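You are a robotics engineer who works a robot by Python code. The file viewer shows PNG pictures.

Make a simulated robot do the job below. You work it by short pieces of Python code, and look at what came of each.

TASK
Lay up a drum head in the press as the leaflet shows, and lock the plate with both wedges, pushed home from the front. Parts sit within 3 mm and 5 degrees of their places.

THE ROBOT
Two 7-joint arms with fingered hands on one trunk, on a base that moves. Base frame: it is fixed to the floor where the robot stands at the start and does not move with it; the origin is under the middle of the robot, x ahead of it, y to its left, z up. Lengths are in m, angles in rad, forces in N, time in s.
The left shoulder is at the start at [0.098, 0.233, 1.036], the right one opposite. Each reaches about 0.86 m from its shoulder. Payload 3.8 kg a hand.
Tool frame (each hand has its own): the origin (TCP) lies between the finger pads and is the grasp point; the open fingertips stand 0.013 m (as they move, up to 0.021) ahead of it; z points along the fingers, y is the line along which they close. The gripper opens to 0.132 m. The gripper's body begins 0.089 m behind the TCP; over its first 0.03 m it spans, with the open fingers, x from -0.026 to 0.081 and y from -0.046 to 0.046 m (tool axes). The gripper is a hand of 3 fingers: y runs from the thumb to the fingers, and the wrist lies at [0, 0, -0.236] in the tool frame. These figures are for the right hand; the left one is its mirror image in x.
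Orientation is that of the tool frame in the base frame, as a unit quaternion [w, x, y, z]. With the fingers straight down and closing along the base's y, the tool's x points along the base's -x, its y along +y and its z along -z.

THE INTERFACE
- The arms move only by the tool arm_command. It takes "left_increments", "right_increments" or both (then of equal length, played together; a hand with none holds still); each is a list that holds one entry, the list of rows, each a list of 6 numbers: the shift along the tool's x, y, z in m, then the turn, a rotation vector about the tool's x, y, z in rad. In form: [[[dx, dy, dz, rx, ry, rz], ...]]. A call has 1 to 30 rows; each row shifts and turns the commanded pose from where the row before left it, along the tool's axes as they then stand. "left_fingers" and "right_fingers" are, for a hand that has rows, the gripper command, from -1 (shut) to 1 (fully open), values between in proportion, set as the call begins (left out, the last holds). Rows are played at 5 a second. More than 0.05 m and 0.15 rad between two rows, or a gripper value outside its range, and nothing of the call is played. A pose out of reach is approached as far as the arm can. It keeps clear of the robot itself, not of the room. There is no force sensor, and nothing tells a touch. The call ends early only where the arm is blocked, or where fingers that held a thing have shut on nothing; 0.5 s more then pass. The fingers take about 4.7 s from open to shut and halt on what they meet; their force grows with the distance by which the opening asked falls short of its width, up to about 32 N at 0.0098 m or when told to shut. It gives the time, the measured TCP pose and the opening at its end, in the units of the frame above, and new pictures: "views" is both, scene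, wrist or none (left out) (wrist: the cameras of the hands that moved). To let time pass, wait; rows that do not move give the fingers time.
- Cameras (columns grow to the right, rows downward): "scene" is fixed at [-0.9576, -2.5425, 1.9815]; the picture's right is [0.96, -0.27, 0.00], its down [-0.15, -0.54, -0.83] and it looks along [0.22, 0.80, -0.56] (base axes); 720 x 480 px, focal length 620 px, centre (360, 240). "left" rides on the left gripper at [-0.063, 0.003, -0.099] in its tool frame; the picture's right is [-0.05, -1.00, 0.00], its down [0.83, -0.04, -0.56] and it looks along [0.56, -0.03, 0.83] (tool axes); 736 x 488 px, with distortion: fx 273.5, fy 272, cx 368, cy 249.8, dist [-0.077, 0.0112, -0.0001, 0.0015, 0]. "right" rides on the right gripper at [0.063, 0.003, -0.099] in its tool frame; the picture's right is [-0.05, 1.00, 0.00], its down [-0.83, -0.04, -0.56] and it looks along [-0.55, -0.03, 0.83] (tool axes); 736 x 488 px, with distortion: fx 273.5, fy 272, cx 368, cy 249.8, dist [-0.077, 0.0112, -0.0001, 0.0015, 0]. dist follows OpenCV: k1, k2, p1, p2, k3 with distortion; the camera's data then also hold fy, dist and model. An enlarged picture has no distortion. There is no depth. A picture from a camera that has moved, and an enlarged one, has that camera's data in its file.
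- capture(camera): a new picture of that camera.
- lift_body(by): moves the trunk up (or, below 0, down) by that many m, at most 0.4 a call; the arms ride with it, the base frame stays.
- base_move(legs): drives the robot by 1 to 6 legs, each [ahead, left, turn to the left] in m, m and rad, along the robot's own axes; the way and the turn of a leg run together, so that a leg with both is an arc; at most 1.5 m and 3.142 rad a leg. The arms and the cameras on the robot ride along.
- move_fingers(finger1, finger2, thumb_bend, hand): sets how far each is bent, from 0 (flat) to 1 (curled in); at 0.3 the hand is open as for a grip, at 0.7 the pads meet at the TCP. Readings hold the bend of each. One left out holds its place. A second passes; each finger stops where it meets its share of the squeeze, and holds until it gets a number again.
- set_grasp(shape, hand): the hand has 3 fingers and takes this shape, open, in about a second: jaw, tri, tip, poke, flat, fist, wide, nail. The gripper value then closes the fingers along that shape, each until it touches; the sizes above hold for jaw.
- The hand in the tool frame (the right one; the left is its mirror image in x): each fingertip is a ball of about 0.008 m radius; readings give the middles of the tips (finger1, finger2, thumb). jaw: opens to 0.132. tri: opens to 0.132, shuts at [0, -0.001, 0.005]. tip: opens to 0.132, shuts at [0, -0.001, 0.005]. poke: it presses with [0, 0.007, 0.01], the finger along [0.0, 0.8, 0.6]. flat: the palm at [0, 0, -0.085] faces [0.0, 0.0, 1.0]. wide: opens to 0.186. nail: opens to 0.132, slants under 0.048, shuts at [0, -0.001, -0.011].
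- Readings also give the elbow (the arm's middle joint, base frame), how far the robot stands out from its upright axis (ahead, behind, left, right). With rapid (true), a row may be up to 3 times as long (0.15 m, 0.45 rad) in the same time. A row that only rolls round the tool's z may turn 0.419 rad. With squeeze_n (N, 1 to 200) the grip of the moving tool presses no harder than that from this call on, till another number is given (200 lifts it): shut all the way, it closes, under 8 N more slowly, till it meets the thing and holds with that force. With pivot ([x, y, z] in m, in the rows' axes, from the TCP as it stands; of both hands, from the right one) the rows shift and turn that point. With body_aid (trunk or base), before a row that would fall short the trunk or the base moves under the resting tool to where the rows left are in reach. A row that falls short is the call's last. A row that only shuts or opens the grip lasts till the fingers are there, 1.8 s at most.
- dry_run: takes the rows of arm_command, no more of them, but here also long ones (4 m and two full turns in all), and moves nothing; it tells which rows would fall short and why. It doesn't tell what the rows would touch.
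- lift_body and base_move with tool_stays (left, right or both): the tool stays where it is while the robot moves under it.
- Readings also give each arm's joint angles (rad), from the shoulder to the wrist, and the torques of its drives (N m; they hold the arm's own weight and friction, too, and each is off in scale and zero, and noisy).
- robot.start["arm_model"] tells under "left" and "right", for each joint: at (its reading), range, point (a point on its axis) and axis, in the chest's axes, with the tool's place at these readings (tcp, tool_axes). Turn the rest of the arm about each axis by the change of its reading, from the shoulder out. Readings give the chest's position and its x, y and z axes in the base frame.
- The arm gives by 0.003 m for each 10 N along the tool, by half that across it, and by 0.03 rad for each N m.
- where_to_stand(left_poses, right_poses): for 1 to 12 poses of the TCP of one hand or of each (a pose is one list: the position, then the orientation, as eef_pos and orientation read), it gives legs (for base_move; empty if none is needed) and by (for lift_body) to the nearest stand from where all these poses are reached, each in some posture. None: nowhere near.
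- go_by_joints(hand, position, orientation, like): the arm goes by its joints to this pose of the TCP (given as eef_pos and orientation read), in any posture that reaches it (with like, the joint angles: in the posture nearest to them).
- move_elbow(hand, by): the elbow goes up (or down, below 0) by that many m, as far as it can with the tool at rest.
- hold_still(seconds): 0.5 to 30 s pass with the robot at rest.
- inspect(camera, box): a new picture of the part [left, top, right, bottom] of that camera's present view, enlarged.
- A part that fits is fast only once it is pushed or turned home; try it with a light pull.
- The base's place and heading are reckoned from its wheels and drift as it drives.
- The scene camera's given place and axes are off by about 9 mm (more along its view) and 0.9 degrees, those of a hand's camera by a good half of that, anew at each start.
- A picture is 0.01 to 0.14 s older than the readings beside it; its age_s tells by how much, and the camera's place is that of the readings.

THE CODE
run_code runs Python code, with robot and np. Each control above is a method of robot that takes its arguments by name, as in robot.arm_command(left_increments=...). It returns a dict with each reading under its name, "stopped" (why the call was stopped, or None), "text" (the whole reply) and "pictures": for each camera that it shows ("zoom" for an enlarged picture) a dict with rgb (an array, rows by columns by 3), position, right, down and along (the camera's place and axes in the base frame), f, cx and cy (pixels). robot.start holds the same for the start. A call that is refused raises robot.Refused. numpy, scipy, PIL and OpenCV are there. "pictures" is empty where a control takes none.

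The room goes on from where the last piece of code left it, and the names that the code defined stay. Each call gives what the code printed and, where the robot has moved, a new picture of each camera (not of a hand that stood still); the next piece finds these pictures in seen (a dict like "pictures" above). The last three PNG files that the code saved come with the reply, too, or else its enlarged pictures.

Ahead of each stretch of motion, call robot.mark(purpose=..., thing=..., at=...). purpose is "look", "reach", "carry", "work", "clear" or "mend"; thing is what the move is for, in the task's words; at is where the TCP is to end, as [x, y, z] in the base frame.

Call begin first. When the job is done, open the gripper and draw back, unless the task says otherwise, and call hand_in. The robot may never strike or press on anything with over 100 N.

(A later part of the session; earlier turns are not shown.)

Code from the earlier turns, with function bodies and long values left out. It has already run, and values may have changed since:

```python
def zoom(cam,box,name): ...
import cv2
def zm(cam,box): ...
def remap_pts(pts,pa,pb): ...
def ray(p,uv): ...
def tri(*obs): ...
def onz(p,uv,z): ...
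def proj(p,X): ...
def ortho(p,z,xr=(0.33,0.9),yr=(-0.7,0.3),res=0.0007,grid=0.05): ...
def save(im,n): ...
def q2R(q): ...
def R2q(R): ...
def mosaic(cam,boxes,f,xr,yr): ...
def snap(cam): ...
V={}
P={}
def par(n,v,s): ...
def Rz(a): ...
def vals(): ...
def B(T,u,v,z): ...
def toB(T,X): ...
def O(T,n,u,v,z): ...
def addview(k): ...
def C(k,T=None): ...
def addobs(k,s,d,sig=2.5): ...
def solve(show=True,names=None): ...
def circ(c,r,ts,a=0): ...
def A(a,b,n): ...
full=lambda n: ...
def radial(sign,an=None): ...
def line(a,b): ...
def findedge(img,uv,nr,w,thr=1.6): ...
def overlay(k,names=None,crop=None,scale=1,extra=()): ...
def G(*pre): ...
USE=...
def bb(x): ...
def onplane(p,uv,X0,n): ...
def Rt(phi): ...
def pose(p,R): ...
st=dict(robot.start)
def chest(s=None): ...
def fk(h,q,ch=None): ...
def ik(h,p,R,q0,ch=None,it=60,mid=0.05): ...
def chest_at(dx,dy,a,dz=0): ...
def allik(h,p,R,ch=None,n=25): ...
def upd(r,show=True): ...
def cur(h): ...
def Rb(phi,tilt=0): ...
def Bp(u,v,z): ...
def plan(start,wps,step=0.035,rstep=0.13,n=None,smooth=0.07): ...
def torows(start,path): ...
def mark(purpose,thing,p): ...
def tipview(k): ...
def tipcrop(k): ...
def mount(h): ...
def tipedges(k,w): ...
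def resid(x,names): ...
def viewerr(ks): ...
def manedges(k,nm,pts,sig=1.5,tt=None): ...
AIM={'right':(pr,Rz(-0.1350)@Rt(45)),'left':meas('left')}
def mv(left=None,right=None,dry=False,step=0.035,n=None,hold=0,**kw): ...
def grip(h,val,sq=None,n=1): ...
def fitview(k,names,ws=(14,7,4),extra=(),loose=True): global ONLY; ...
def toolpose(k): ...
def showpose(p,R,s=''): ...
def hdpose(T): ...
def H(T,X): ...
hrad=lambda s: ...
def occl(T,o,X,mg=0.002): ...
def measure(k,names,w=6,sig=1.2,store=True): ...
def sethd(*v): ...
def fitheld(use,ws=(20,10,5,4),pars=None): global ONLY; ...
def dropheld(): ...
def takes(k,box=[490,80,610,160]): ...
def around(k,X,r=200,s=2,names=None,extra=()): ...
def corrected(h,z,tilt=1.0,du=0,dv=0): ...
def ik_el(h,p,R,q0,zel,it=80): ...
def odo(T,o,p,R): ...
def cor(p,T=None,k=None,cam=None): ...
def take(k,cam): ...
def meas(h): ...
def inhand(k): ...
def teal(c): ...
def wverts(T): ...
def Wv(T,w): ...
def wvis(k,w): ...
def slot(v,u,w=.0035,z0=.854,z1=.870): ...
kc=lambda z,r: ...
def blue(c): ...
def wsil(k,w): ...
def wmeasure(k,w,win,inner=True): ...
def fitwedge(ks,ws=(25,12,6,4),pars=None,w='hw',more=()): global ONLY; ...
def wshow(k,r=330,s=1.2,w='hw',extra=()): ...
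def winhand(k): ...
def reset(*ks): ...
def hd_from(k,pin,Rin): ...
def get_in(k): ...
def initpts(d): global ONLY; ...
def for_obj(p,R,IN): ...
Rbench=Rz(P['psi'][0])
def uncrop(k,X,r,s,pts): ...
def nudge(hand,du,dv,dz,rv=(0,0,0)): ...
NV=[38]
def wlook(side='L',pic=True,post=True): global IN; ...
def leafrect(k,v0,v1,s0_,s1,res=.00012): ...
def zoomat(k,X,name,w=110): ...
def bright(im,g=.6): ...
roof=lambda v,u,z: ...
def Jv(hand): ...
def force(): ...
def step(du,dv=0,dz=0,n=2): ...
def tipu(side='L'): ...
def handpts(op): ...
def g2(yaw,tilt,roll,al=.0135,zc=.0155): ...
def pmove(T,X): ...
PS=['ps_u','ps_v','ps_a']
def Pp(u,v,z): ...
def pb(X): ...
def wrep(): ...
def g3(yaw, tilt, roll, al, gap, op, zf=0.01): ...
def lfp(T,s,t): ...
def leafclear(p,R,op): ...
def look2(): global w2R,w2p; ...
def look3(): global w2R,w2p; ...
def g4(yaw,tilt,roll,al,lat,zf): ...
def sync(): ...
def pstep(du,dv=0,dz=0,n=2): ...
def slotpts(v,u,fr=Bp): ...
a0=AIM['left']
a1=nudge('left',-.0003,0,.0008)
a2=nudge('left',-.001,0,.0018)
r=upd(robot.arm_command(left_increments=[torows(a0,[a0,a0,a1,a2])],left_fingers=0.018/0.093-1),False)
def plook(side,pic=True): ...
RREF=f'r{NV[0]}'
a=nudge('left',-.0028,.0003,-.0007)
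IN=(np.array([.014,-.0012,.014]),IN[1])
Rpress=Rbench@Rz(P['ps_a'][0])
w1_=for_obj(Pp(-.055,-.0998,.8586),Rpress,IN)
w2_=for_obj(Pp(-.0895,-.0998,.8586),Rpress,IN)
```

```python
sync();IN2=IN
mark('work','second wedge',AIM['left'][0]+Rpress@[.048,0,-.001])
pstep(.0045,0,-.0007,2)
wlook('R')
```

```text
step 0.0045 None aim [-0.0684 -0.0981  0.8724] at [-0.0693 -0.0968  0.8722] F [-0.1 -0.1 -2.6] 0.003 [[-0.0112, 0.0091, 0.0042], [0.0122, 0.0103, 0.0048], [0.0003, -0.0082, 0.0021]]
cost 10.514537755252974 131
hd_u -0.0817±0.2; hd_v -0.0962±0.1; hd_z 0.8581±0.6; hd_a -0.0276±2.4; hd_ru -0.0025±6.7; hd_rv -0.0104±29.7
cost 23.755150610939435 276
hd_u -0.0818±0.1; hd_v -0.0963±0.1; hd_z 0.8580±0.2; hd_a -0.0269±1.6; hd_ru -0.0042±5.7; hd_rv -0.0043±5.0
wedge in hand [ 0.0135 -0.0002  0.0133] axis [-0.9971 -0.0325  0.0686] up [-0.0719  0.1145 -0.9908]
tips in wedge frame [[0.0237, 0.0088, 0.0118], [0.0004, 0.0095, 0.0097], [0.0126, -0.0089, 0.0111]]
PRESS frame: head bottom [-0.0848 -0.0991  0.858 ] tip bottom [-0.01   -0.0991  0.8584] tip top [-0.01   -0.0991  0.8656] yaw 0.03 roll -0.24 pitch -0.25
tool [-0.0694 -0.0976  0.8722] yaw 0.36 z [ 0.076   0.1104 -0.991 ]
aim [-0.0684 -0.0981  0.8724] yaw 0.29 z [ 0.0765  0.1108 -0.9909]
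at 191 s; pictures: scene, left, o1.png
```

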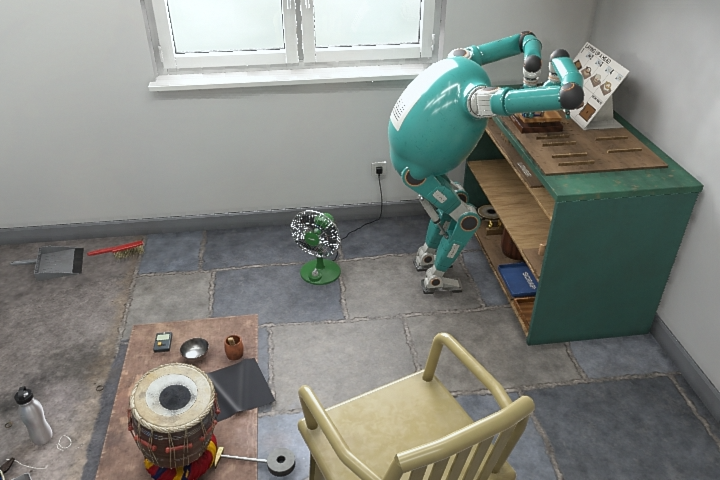

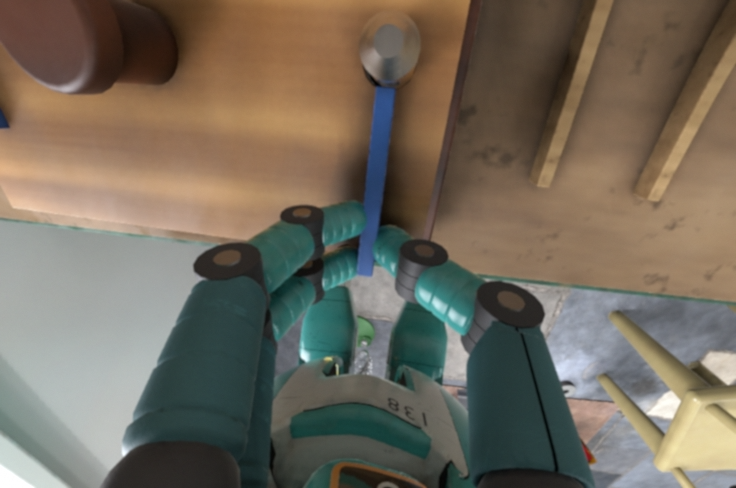

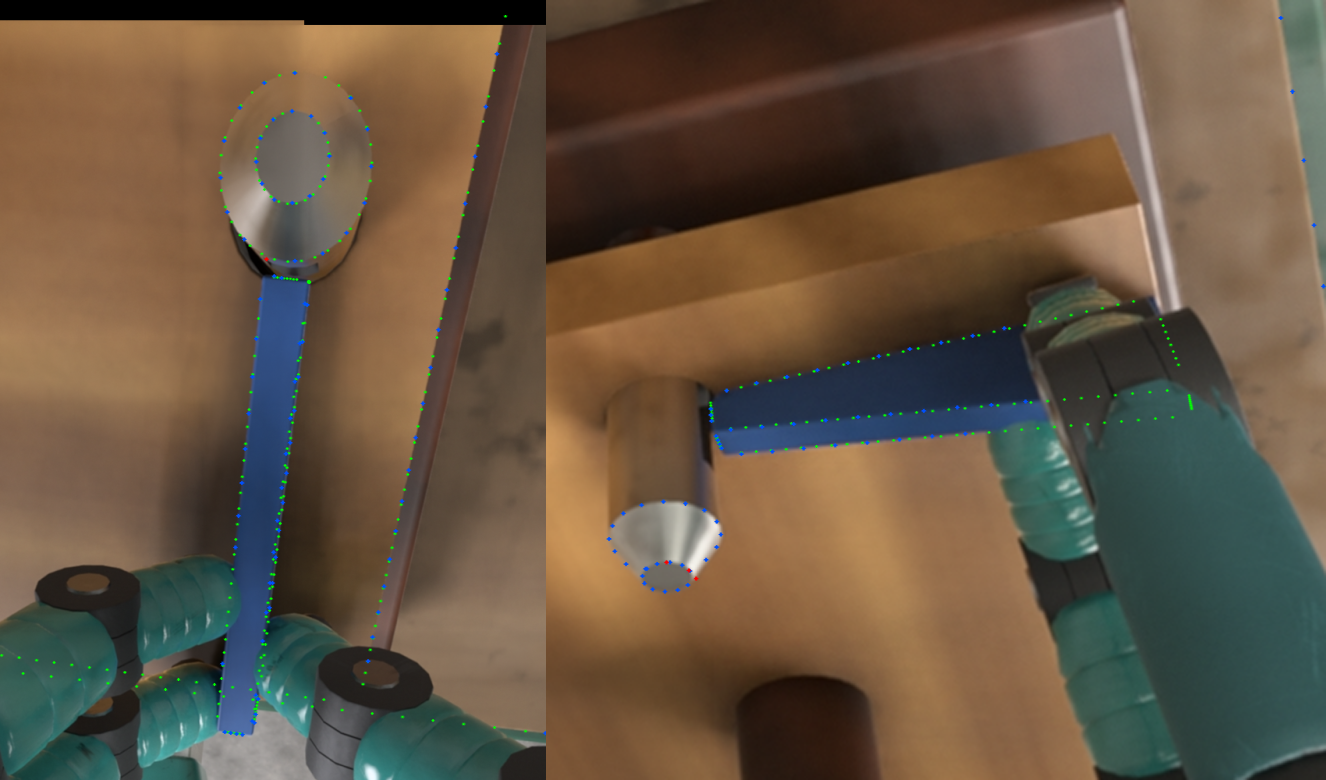

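```python
def pseq(ds):
    a0=AIM['left'];pts=[];p=a0[0]
    for d in ds: p=p+Rpress@np.array(d,float);pts.append((p,a0[1]))
    r=upd(robot.arm_command(left_increments=[torows(a0,pts)]),False);AIM['left']=pts[-1] if not r['stopped'] else meas('left')
    print(r['stopped'],'aim',bb(AIM['left'][0]),'at',bb(meas('left')[0]),'F',force(),st['left_width'])
sync();TQ0=np.array(st['left_joint torques'])
pseq([(.0006,-.0009,0),(.001,0,0),(.002,0,0),(.003,0,0)])
IN=IN2;wlook('R')
```

```text
None aim [-0.0628 -0.0987  0.8722] at [-0.0634 -0.098   0.8718] F [ 0.1  0.2 -1.4] 0.003
cost 10.56579100362545 131
hd_u -0.0775±1.2; hd_v -0.0978±0.1; hd_z 0.8572±2.3; hd_a -0.0202±2.4; hd_ru -0.0017±10.7; hd_rv -0.0293±34.4
cost 24.39862882406523 271
hd_u -0.0769±0.2; hd_v -0.0979±0.1; hd_z 0.8585±0.4; hd_a -0.0198±1.6; hd_ru 0.0028±5.3; hd_rv -0.0133±7.7
wedge in hand [ 0.0137 -0.0005  0.0136] axis [-0.9978 -0.0234  0.0613] up [-0.0635  0.1072 -0.9922]
tips in wedge frame [[0.024, 0.0089, 0.0119], [0.0007, 0.0085, 0.0095], [0.0136, -0.009, 0.0093]]
PRESS frame: head bottom [-0.0798 -0.1006  0.8585] tip bottom [-0.005  -0.1     0.8595] tip top [-0.0051 -0.1001  0.8667] yaw 0.44 roll 0.16 pitch -0.76
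tool [-0.0643 -0.0989  0.8731] yaw 0.29 z [ 0.0767  0.1099 -0.991 ]
aim [-0.0628 -0.0987  0.8722] yaw 0.36 z [ 0.076   0.1104 -0.991 ]
at 192 s; pictures: scene, left, o1.png
```

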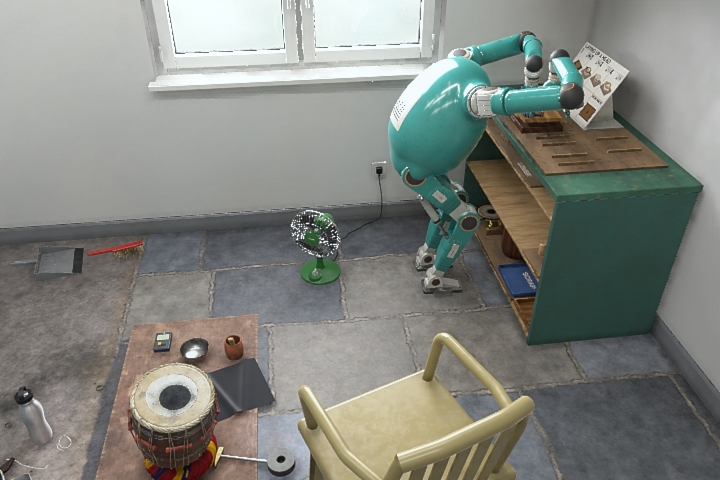

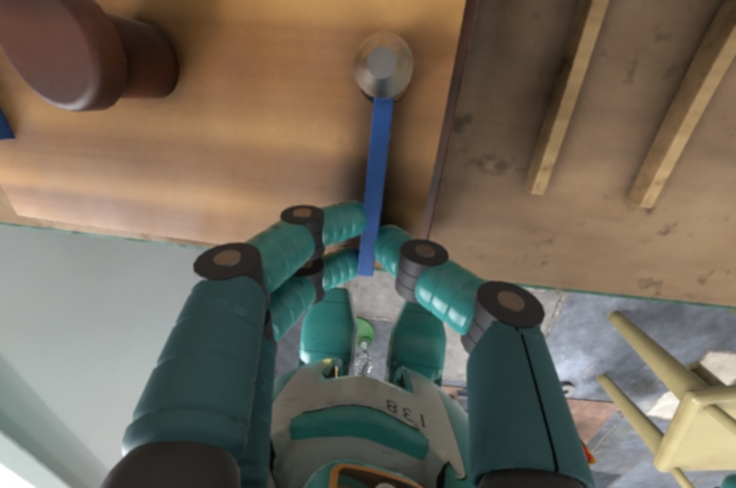

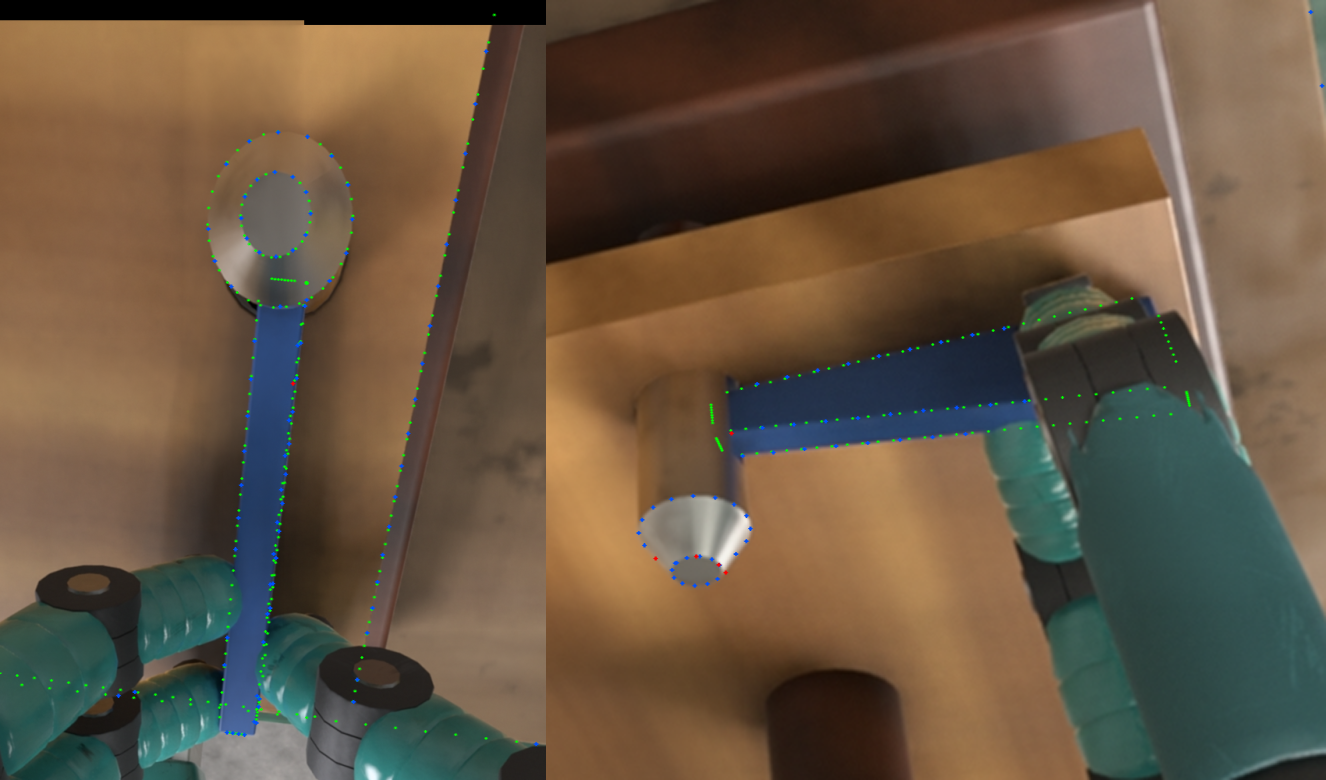

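```python
pseq([(.002,.0004,-.0007),(.004,0,-.0002),(.005,0,-.0002),(.005,0,-.0002),(.004,0,-.0002)])
IN=IN2;wlook('R',False)
if force()[0]<2.5:
    pseq([(.004,0,-.0001),(.004,0,-.0001)])
    IN=IN2;wlook('R')
```

```text
None aim [-0.0428 -0.0988  0.8707] at [-0.045  -0.0999  0.8722] F [ 2.3 -0.1 -2.5] 0.0031
cost 14.558422761265886 119
hd_u -0.0587±0.2; hd_v -0.0981±0.1; hd_z 0.8583±0.7; hd_a -0.0208±2.7; hd_ru 0.0076±7.3; hd_rv -0.0075±35.9
cost 32.59193670442632 261
hd_u -0.0588±0.0; hd_v -0.0982±0.1; hd_z 0.8584±0.2; hd_a -0.0197±1.8; hd_ru 0.0047±6.7; hd_rv 0.0063±6.3
wedge in hand [ 0.0135 -0.0003  0.0129] axis [-0.9963 -0.0217  0.083 ] up [-0.0848  0.1054 -0.9908]
tips in wedge frame [[0.0236, 0.0088, 0.0117], [0.0004, 0.0085, 0.0088], [0.0132, -0.0091, 0.0089]]
PRESS frame: head bottom [-0.0617 -0.1004  0.8584] tip bottom [ 0.0131 -0.0998  0.858 ] tip top [ 0.0131 -0.0998  0.8652] yaw 0.45 roll 0.27 pitch 0.36
tool [-0.0464 -0.0993  0.8723] yaw 0.08 z [ 0.0788  0.1098 -0.9908]
aim [-0.0428 -0.0988  0.8707] yaw 0.36 z [ 0.076   0.1104 -0.991 ]
None aim [-0.0348 -0.099   0.8705] at [-0.035  -0.1007  0.8716] F [ 2.3  0.2 -4.6] 0.0031
cost 12.45464162426273 117
hd_u -0.0494±0.2; hd_v -0.0982±0.1; hd_z 0.8582±0.6; hd_a -0.0227±2.4; hd_ru 0.0065±8.1; hd_rv -0.0154±31.7
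cost 34.09457979144034 265
hd_u -0.0495±0.1; hd_v -0.0983±0.1; hd_z 0.8584±0.2; hd_a -0.0207±1.6; hd_ru 0.0032±7.3; hd_rv 0.0054±5.1
wedge in hand [ 0.0135 -0.0004  0.0129] axis [-0.9963 -0.0221  0.0825] up [-0.0844  0.1066 -0.9907]
tips in wedge frame [[0.0237, 0.0088, 0.0117], [0.0005, 0.0085, 0.0089], [0.0132, -0.0091, 0.0089]]
PRESS frame: head bottom [-0.0525 -0.1003  0.8584] tip bottom [ 0.0223 -0.0998  0.858 ] tip top [ 0.0224 -0.0998  0.8652] yaw 0.39 roll 0.19 pitch 0.31
tool [-0.037  -0.0994  0.8723] yaw 0.05 z [ 0.0794  0.1096 -0.9908]
aim [-0.0348 -0.099   0.8705] yaw 0.36 z [ 0.076   0.1104 -0.991 ]
at 195 s; pictures: scene, left, o1.png
```

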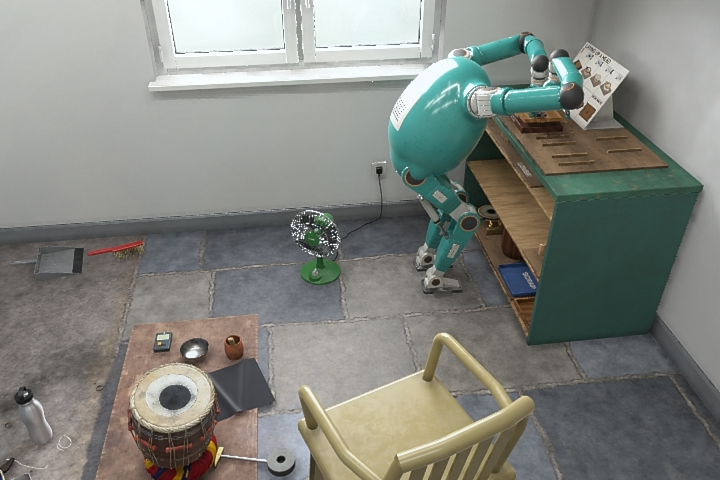

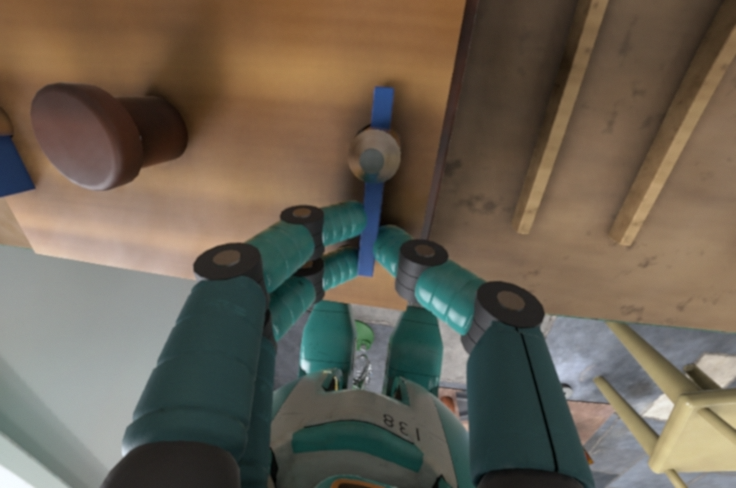

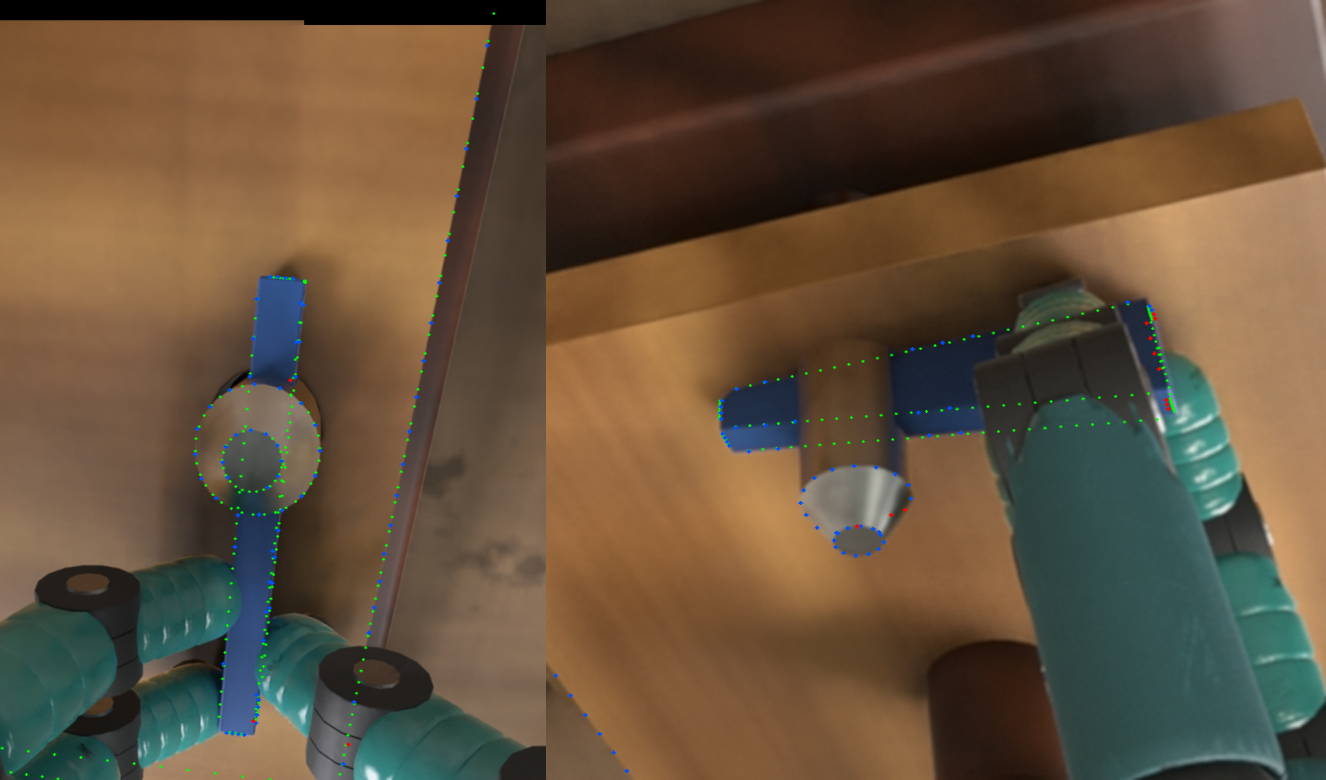

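```python
for d in [(.004,.0002,.0008),(.0035,0,0),(.003,0,0)]:
    pseq([np.array(d)/2]*2)
    IN=IN2;wlook('R')
    if force()[0]>3.5: break
```

```text
None aim [-0.0308 -0.0989  0.8713] at [-0.0319 -0.099   0.8714] F [ 1.  -0.4 -2.2] 0.0031
cost 13.368279782830452 117
hd_u -0.0450±0.2; hd_v -0.0978±0.1; hd_z 0.8583±0.6; hd_a -0.0242±2.3; hd_ru 0.0009±8.1; hd_rv -0.0096±30.4
cost 33.20237928632461 266
hd_u -0.0450±0.0; hd_v -0.0978±0.1; hd_z 0.8584±0.2; hd_a -0.0234±1.5; hd_ru 0.0007±7.5; hd_rv -0.0019±4.4
wedge in hand [ 0.0134 -0.0004  0.013 ] axis [-0.9969 -0.0249  0.0746] up [-0.0769  0.1084 -0.9911]
tips in wedge frame [[0.0237, 0.0089, 0.0116], [0.0004, 0.0085, 0.0089], [0.0132, -0.009, 0.0089]]
PRESS frame: head bottom [-0.048  -0.0997  0.8584] tip bottom [ 0.0268 -0.0994  0.8585] tip top [ 0.0268 -0.0994  0.8658] yaw 0.24 roll 0.04 pitch -0.11
tool [-0.0326 -0.0989  0.8723] yaw 0.11 z [ 0.079   0.109  -0.9909]
aim [-0.0308 -0.0989  0.8713] yaw 0.36 z [ 0.076   0.1104 -0.991 ]
None aim [-0.0273 -0.099   0.8713] at [-0.0286 -0.0991  0.8726] F [ 1.2 -0.  -0.9] 0.0031
cost 13.021042505804266 114
hd_u -0.0413±0.2; hd_v -0.0982±0.1; hd_z 0.8583±0.6; hd_a -0.0235±2.4; hd_ru 0.0010±8.2; hd_rv -0.0066±29.6
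cost 32.1554258291041 266
hd_u -0.0413±0.0; hd_v -0.0982±0.1; hd_z 0.8582±0.2; hd_a -0.0232±1.5; hd_ru -0.0007±7.5; hd_rv -0.0048±4.1
wedge in hand [ 0.0134 -0.0004  0.013 ] axis [-0.9971 -0.0249  0.0719] up [-0.0743  0.1104 -0.9911]
tips in wedge frame [[0.0237, 0.0089, 0.0116], [0.0004, 0.0085, 0.009], [0.0133, -0.009, 0.0088]]
PRESS frame: head bottom [-0.0443 -0.1     0.8582] tip bottom [ 0.0305 -0.0997  0.8586] tip top [ 0.0305 -0.0997  0.8658] yaw 0.25 roll -0.04 pitch -0.27
tool [-0.0289 -0.0993  0.8722] yaw 0.14 z [ 0.0792  0.1096 -0.9908]
aim [-0.0273 -0.099   0.8713] yaw 0.36 z [ 0.076   0.1104 -0.991 ]
None aim [-0.0243 -0.0991  0.8713] at [-0.0231 -0.0993  0.8724] F [ 1.6 -0.1 -0.2] 0.0031
cost 13.107031254811202 116
hd_u -0.0376±0.2; hd_v -0.0983±0.1; hd_z 0.8584±0.6; hd_a -0.0216±2.5; hd_ru 0.0017±8.7; hd_rv -0.0052±30.8
cost 34.51735692137304 265
hd_u -0.0376±0.0; hd_v -0.0983±0.1; hd_z 0.8585±0.2; hd_a -0.0208±1.6; hd_ru -0.0000±7.4; hd_rv 0.0032±4.3
wedge in hand [ 0.0135 -0.0004  0.0129] axis [-0.9964 -0.0241  0.0812] up [-0.0834  0.1106 -0.9904]
tips in wedge frame [[0.0237, 0.0089, 0.0117], [0.0005, 0.0085, 0.0089], [0.0133, -0.009, 0.0089]]
PRESS frame: head bottom [-0.0406 -0.1     0.8585] tip bottom [ 0.0342 -0.0995  0.8582] tip top [ 0.0342 -0.0995  0.8655] yaw 0.39 roll -0.00 pitch 0.18
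tool [-0.0252 -0.0994  0.8724] yaw 0.18 z [ 0.0804  0.1105 -0.9906]
aim [-0.0243 -0.0991  0.8713] yaw 0.36 z [ 0.076   0.1104 -0.991 ]
at 197 s; pictures: scene, left, o1.png
```

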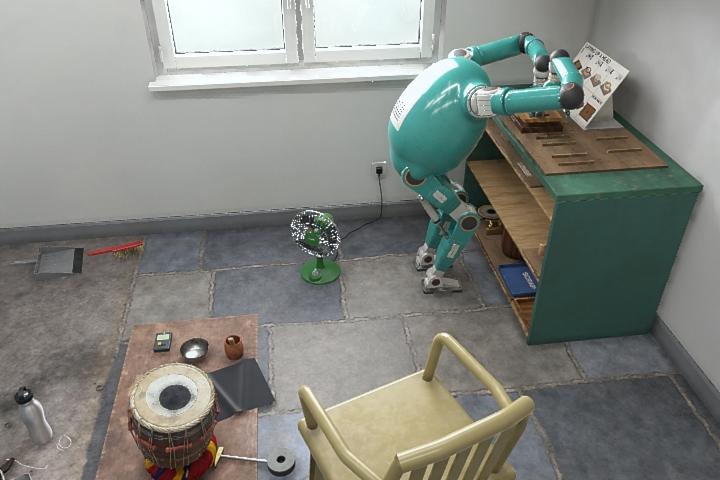

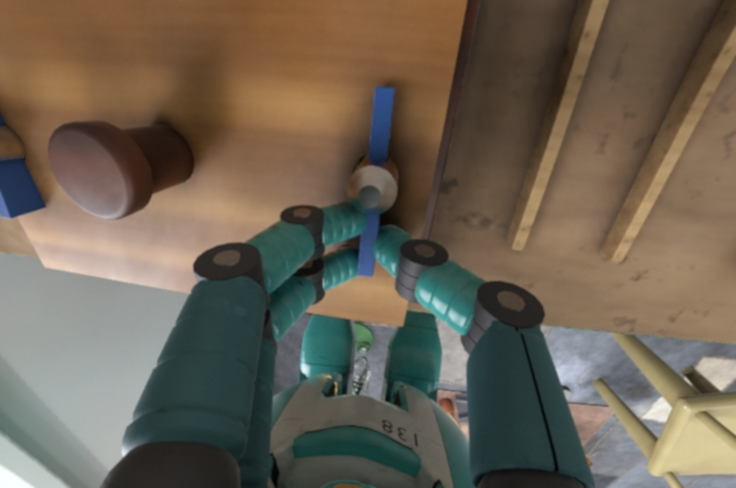

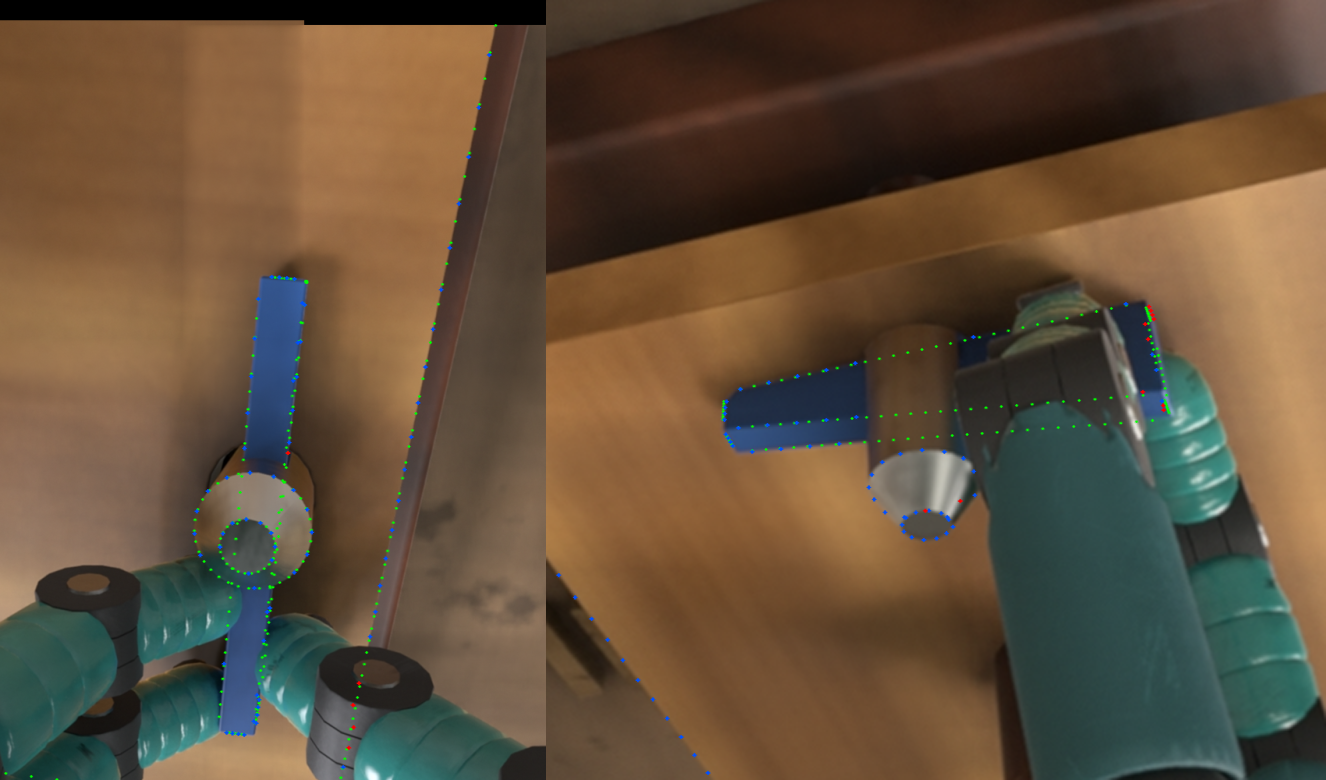

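```python
sync()
mark('work','second wedge',Pp(-.044,-.081,.8735))
a0=AIM['left'];a1=nudge('left',-.0008,0,.0012);a2=nudge('left',-.0015,0,.0026)
r=upd(robot.arm_command(left_increments=[torows(a0,[a1,a1,a1,a2])],left_fingers=0.019/0.093-1),False);AIM['left']=(a2[0]+Rbench@[.0008,0,-.001],a2[1])
print(r['stopped'],st['left_width'],force())
if st['left_width']>0.014:
    R0=Rb(np.degrees(P['ps_a'][0]),0)
    mv(left=[(Pp(-0.049,-0.0985,0.8742),R0,0.008),(Pp(-0.0545,-0.091,0.874),R0,0.006),(Pp(-0.0525,-0.0812,0.8738),R0,0.005)])
def tlook(side,pic=True):
    NV[0]+=1;l,r=f'l{NV[0]}',f'r{NV[0]}';take(l,'left');take(r,'right')
    for a in 'tr':
        for i in range(3): P[f'{r}_{a}{i}'][0]=P[f'{r}_{a}{i}'][1]=P[f'r55_{a}{i}'][0]
    fitview(r,G('mat_l','mat_f'),(12,6))
    base=G('mat_f','mat_l','sp_f','sp_l') if side=='L' else G('mat_f','sp_f','sp_r')
    fitview(l,base,(14,6));fitview(l,base+['top'+side,'cone'+side],(30,16,8,4))
    P['hd_z'][0]=.8582;P['hd_rv'][0]=0
    fitwedge([l],(40,20,10,6,4),['hd_u','hd_v','hd_a','hd_ru']);wrep();p,R=toolpose(l);print('tool',pb(p),'aim',pb(AIM['left'][0]),'thumb',pb(p+R@np.array(st['left_fingertips'][2])),'F',force())
    if pic: save(np.hstack([overlay(l,USE[l]+wvis(l,'hw'),(1100,0,1900,1000),.78),around(r,Pp(0,-.08 if side=='R' else .08,.86),260,1.5,G('top','cone','sp_','mat_f'))]),'o1')
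    dropheld()
tlook('R')
```

```text
None 0.0214 [-0.3 -0.4  1.6]
stopped: None clock 199.9
left B [-0.0506 -0.0817  0.8737] yaw-ps -1.59 z [-0.0022  0.0039 -1.    ] w 0.0188 [0.64, 0.64, 0.64] q [2.169, 0.833, -1.211, 2.115, -1.349, 1.621, 0.182]
right B [-0.0425 -0.2735  0.9381] yaw-ps 72.79 z [ 0.0039 -0.0046 -1.    ] w 0.1319 [0.3, 0.3, 0.29] q [2.25, 1.389, -1.18, 2.257, -1.119, 1.669, 1.719]
base [0.0936, -0.1824, -0.14] chest [0.1437, -0.191, 1.0239]
left 9 rows; err mm [-2.2 -0.2 -0.1] mrad [3.9 2.2 1.6] elbow [-0.0174  0.2139  1.0902] tips [[-0.0121, 0.0175, 0.0052], [0.0125, 0.0174, 0.0049], [-0.0006, -0.0186, 0.0032]]
cost 18.411693810355253 121
hd_u -0.0377±0.1; hd_v -0.0976±0.1; hd_a -0.0352±1.6; hd_ru -0.0085±9.8
PRESS frame: head bottom [-0.0407 -0.0992  0.8582] tip bottom [ 0.0341 -0.0998  0.8582] tip top [ 0.0341 -0.0997  0.8655] yaw -0.44 roll -0.49 pitch 0.00
tool [-0.0546 -0.0815  0.8732] aim [-0.0525 -0.0812  0.8738] thumb [-0.0541 -0.1001  0.8699] F [-0.5 -0.1 -0.1]
at 200 s; pictures: scene, left, o1.png
```

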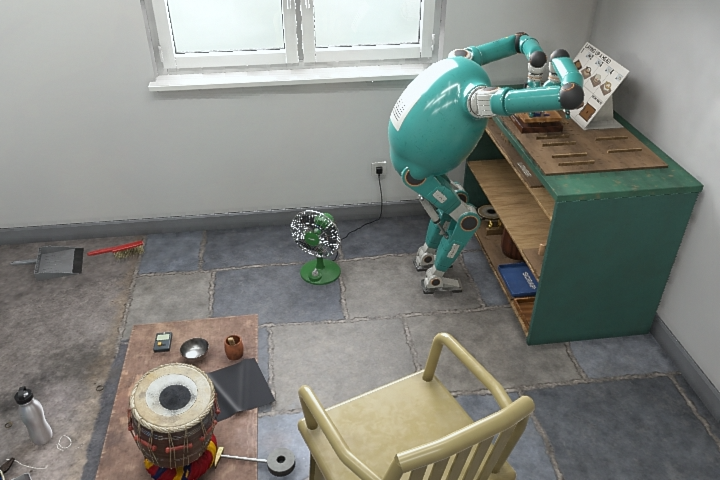

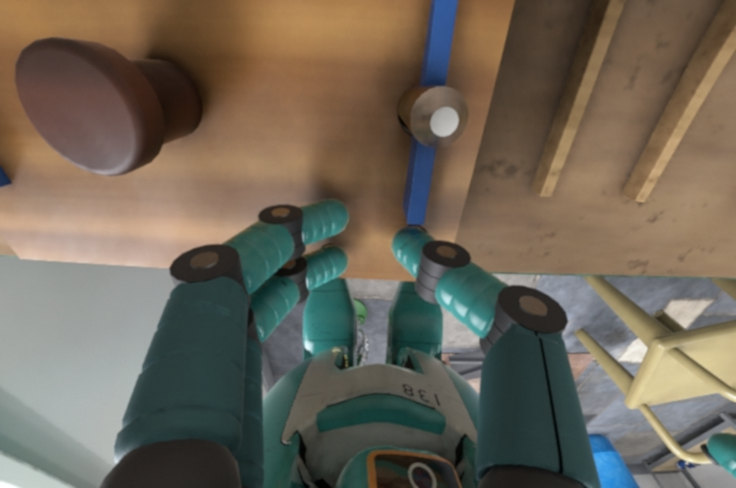

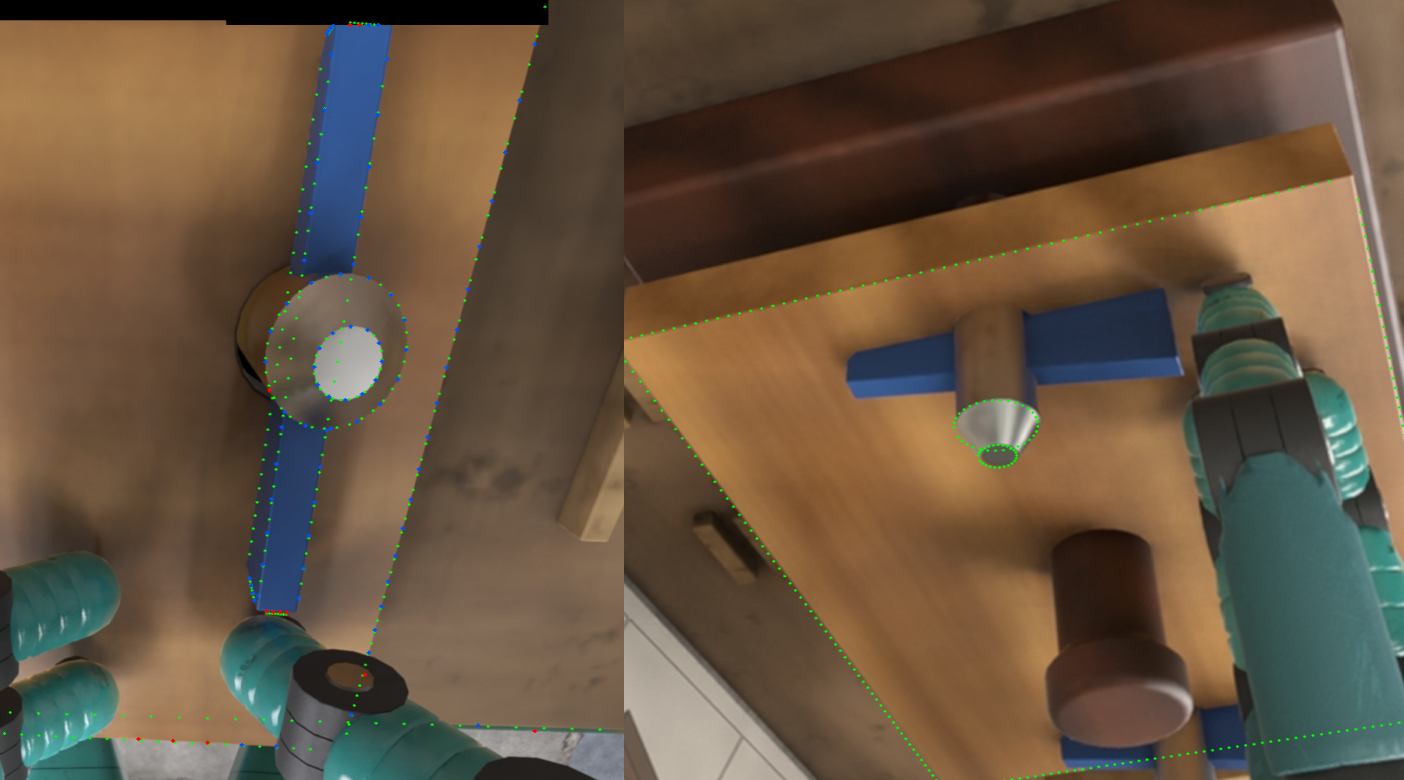

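```python
sync();TQ0=np.array(st['left_joint torques'])
for ds in [[(.0025,.0002,-.0002)]*3,[(.0015,0,0)]*2,[(.0015,0,0)]*2]:
    pseq(ds);tlook('R')
    if force()[0]>6: break
```

```text
None aim [-0.0437 -0.0791  0.8726] at [-0.0414 -0.0786  0.8734] F [1.2 0.1 0.5] 0.0188
cost 11.109501876717708 114
hd_u -0.0338±0.0; hd_v -0.0981±0.1; hd_a -0.0237±1.5; hd_ru -0.0112±9.5
PRESS frame: head bottom [-0.0368 -0.0997  0.8582] tip bottom [ 0.038  -0.0994  0.8582] tip top [ 0.038  -0.0993  0.8655] yaw 0.22 roll -0.64 pitch 0.00
tool [-0.0463 -0.0804  0.8735] aim [-0.0471 -0.0809  0.8726] thumb [-0.0458 -0.099   0.8702] F [1.2 0.1 0.5]
None aim [-0.0407 -0.0792  0.8726] at [-0.0404 -0.0778  0.8729] F [ 3.1 -0.1  1.3] 0.0187
cost 13.436456403987046 116
hd_u -0.0335±0.0; hd_v -0.0980±0.1; hd_a -0.0234±1.4; hd_ru -0.0005±8.0
PRESS frame: head bottom [-0.0364 -0.0996  0.8582] tip bottom [ 0.0384 -0.0993  0.8582] tip top [ 0.0384 -0.0993  0.8655] yaw 0.23 roll -0.03 pitch 0.00
tool [-0.0451 -0.0805  0.8735] aim [-0.0441 -0.0809  0.8726] thumb [-0.0446 -0.0991  0.8702] F [ 3.1 -0.1  1.3]
None aim [-0.0377 -0.0793  0.8726] at [-0.0395 -0.0793  0.8729] F [ 6.8 -0.6  2.2] 0.0187
cost 14.878708491598589 116
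hd_u -0.0333±0.0; hd_v -0.0988±0.2; hd_a -0.0166±1.9; hd_ru -0.0432±10.6
PRESS frame: head bottom [-0.0362 -0.1003  0.8582] tip bottom [ 0.0386 -0.0995  0.8583] tip top [ 0.0386 -0.0992  0.8655] yaw 0.62 roll -2.48 pitch 0.00
tool [-0.0438 -0.0803  0.8735] aim [-0.0411 -0.0809  0.8726] thumb [-0.0433 -0.0988  0.8702] F [ 6.8 -0.6  2.2]
at 202 s; pictures: scene, left, o1.png
```

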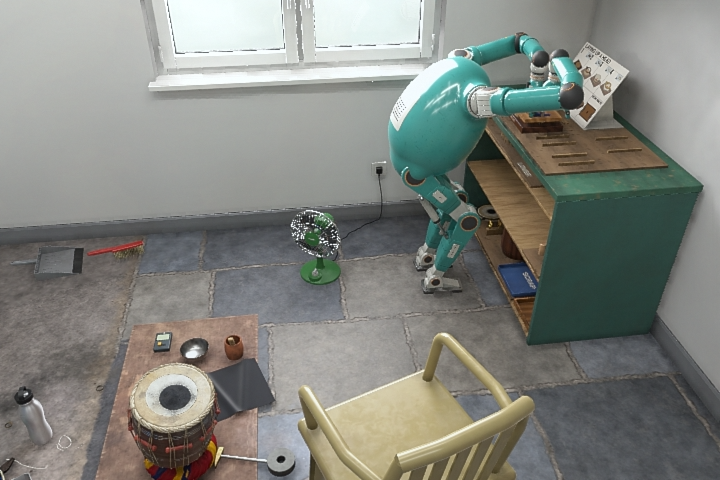

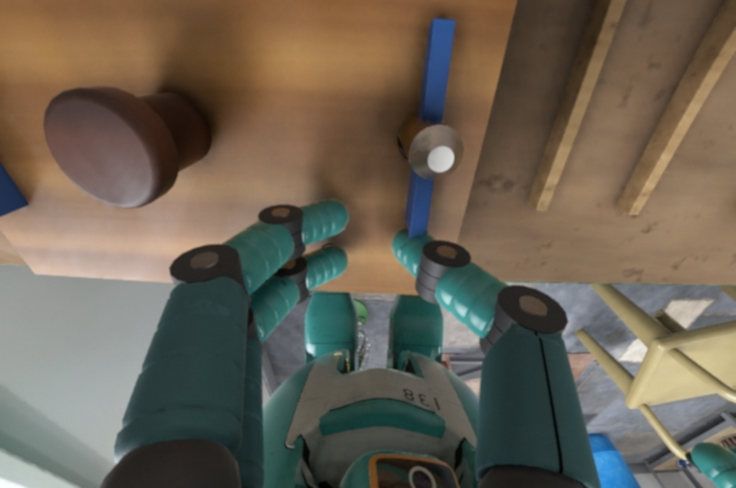

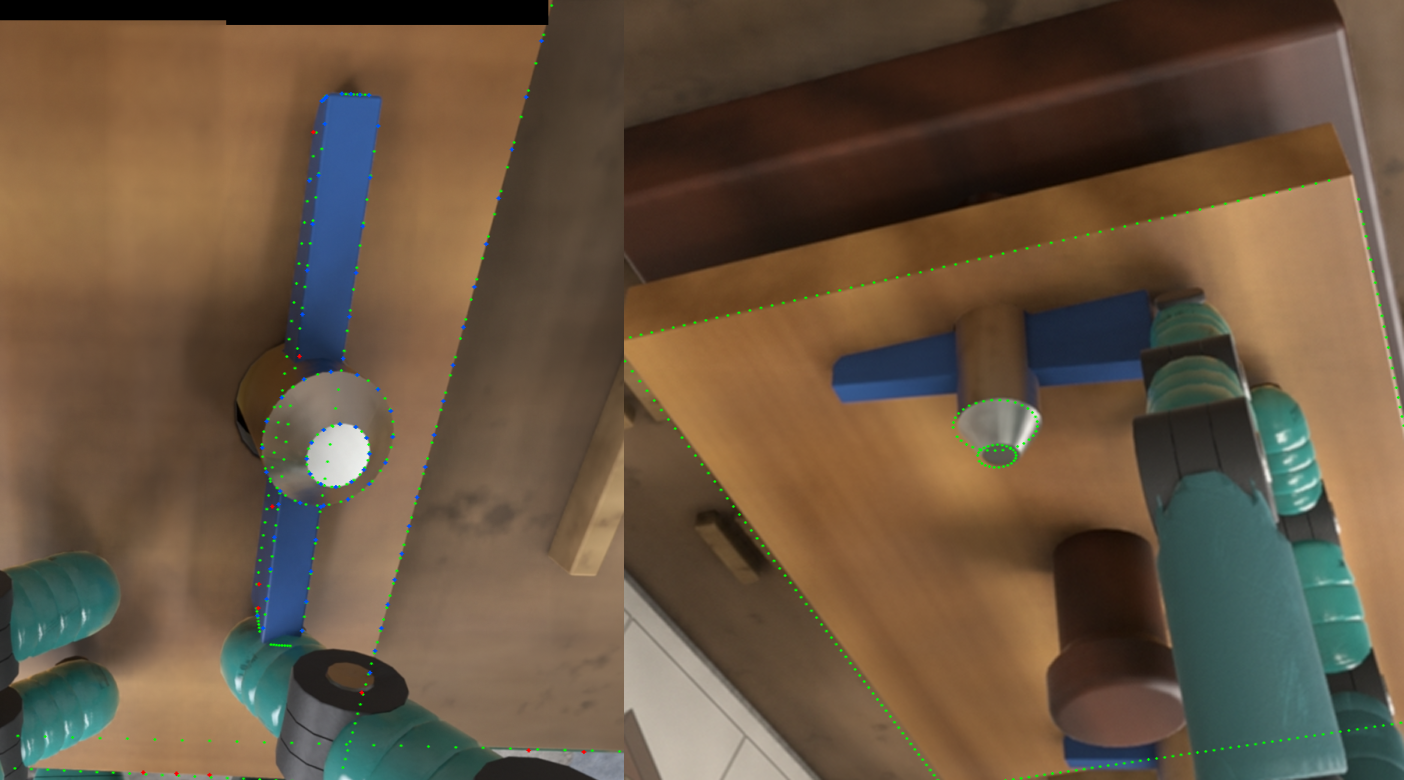

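```python
T=vals();r=f'r{NV[0]}'
def rect(k,t0,t1,s0,s1,ppm=7000):
    tt,ss=np.meshgrid(np.arange(t0,t1,1/ppm),np.arange(s1,s0,-1/ppm));X=lfp(vals(),ss.ravel(),tt.ravel());uv=proj(C(k),X).reshape(*tt.shape,2).astype(np.float32)-.5
    return cv2.remap(V[k]['rgb'],uv[...,0],uv[...,1],cv2.INTER_CUBIC)
for k in V:
    if V[k]['cam']!='scene' and V[k]['rgb'].shape[0]>1000 and k[0]!='t':
        X=lfp(T,.065,.355);c=C(k);uv=proj(c,X)[0];d=X[0]-c['position']
        if d@c['along']>0 and 150<uv[0]<2470 and 150<uv[1]<1530: print(k,np.round(uv),round(np.linalg.norm(d),3),end=' | ')
save(rect(r,.2,.42,0,.135),'o1')
```

```text
r0 [1596. 1303.] 0.619 | r1 [1917. 1191.] 0.596 | r2 [1260. 1266.] 0.369 | r27 [ 552. 1163.] 0.301 | r28 [ 503. 1187.] 0.299 | r29 [ 405. 1297.] 0.289 | r30 [ 381. 1338.] 0.287 | r31 [2125. 1180.] 0.303 | r32 [2194. 1243.] 0.294 | r33 [ 615. 1052.] 0.32 | r34 [ 597. 1093.] 0.314 | r35 [ 554. 1135.] 0.307 | r36 [ 461. 1225.] 0.296 | r37 [ 866. 1300.] 0.431 | r38 [ 868. 1302.] 0.431 | r39 [ 868. 1302.] 0.431 | r40 [ 868. 1302.] 0.431 | r41 [ 868. 1302.] 0.431 | r42 [ 868. 1302.] 0.431 | r43 [ 868. 1302.] 0.431 | r44 [ 868. 1302.] 0.431 | r45 [ 867. 1302.] 0.431 | r46 [ 866. 1303.] 0.431 | r55 [ 869. 1301.] 0.432 | r64 [ 871. 1303.] 0.432 | r65 [ 871. 1303.] 0.432 | r66 [ 871. 1303.] 0.432 | r67 [ 871. 1303.] 0.432 | r68 [ 871. 1302.] 0.432 | r69 [ 871. 1302.] 0.432 | r70 [ 870. 1303.] 0.432 | r71 [ 870. 1303.] 0.432 | r72 [ 871. 1303.] 0.432 | r73 [ 873. 1303.] 0.433 | r74 [ 873. 1302.] 0.432 | r75 [ 873. 1302.] 0.433 | r76 [ 870. 1303.] 0.432 | r77 [ 871. 1303.] 0.432 | r78 [ 871. 1303.] 0.432 | r79 [ 871. 1302.] 0.432 | r80 [ 871. 1303.] 0.432 | r81 [ 870. 1303.] 0.432 | r82 [ 869. 1303.] 0.432 | r83 [ 869. 1302.] 0.432 | r84 [ 867. 1302.] 0.432 |
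at 202 s; pictures: o1.png
```

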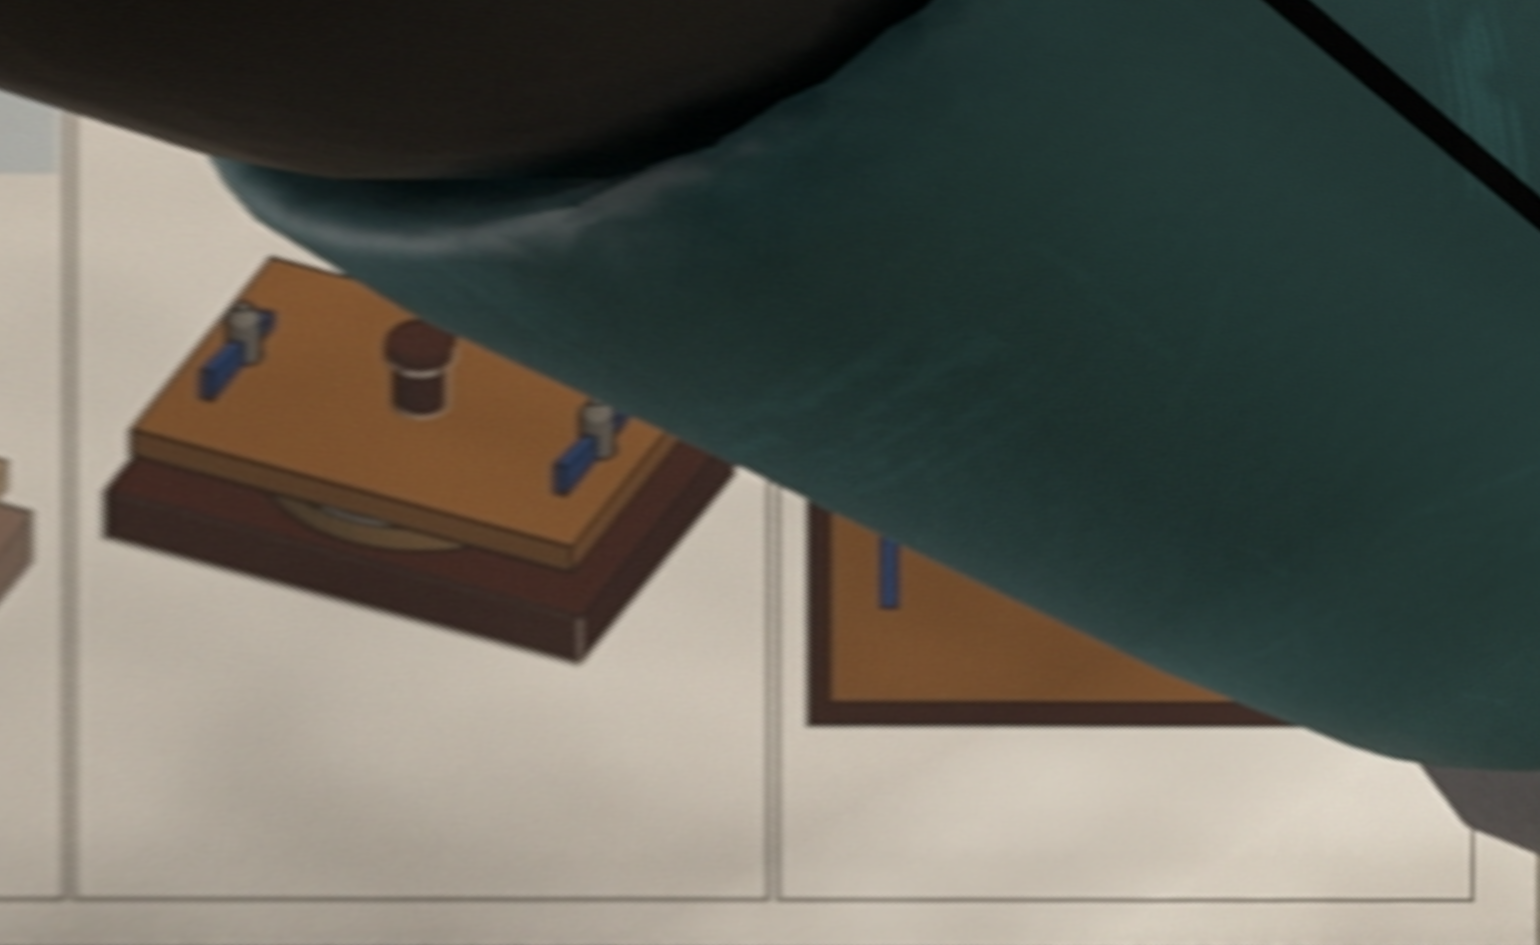

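```python
sv=[P[n][0] for n in('lf_u','lf_v','lf_a')]
for n,v in zip(('lf_u','lf_v','lf_a'),(.1944,.2923,0)):P[n][0]=v
ims=[rect(k,.305,.415,.015,.10,7000) for k in('r27','r29','r33','r31')]
save(np.vstack([np.hstack(ims[:2]),np.hstack(ims[2:])]),'o1')
save(rect('r55',.0,.22,0,.135,7000),'o2')
for n,v in zip(('lf_u','lf_v','lf_a'),sv):P[n][0]=v
```

```text
at 202 s; pictures: o1.png, o2.png
```

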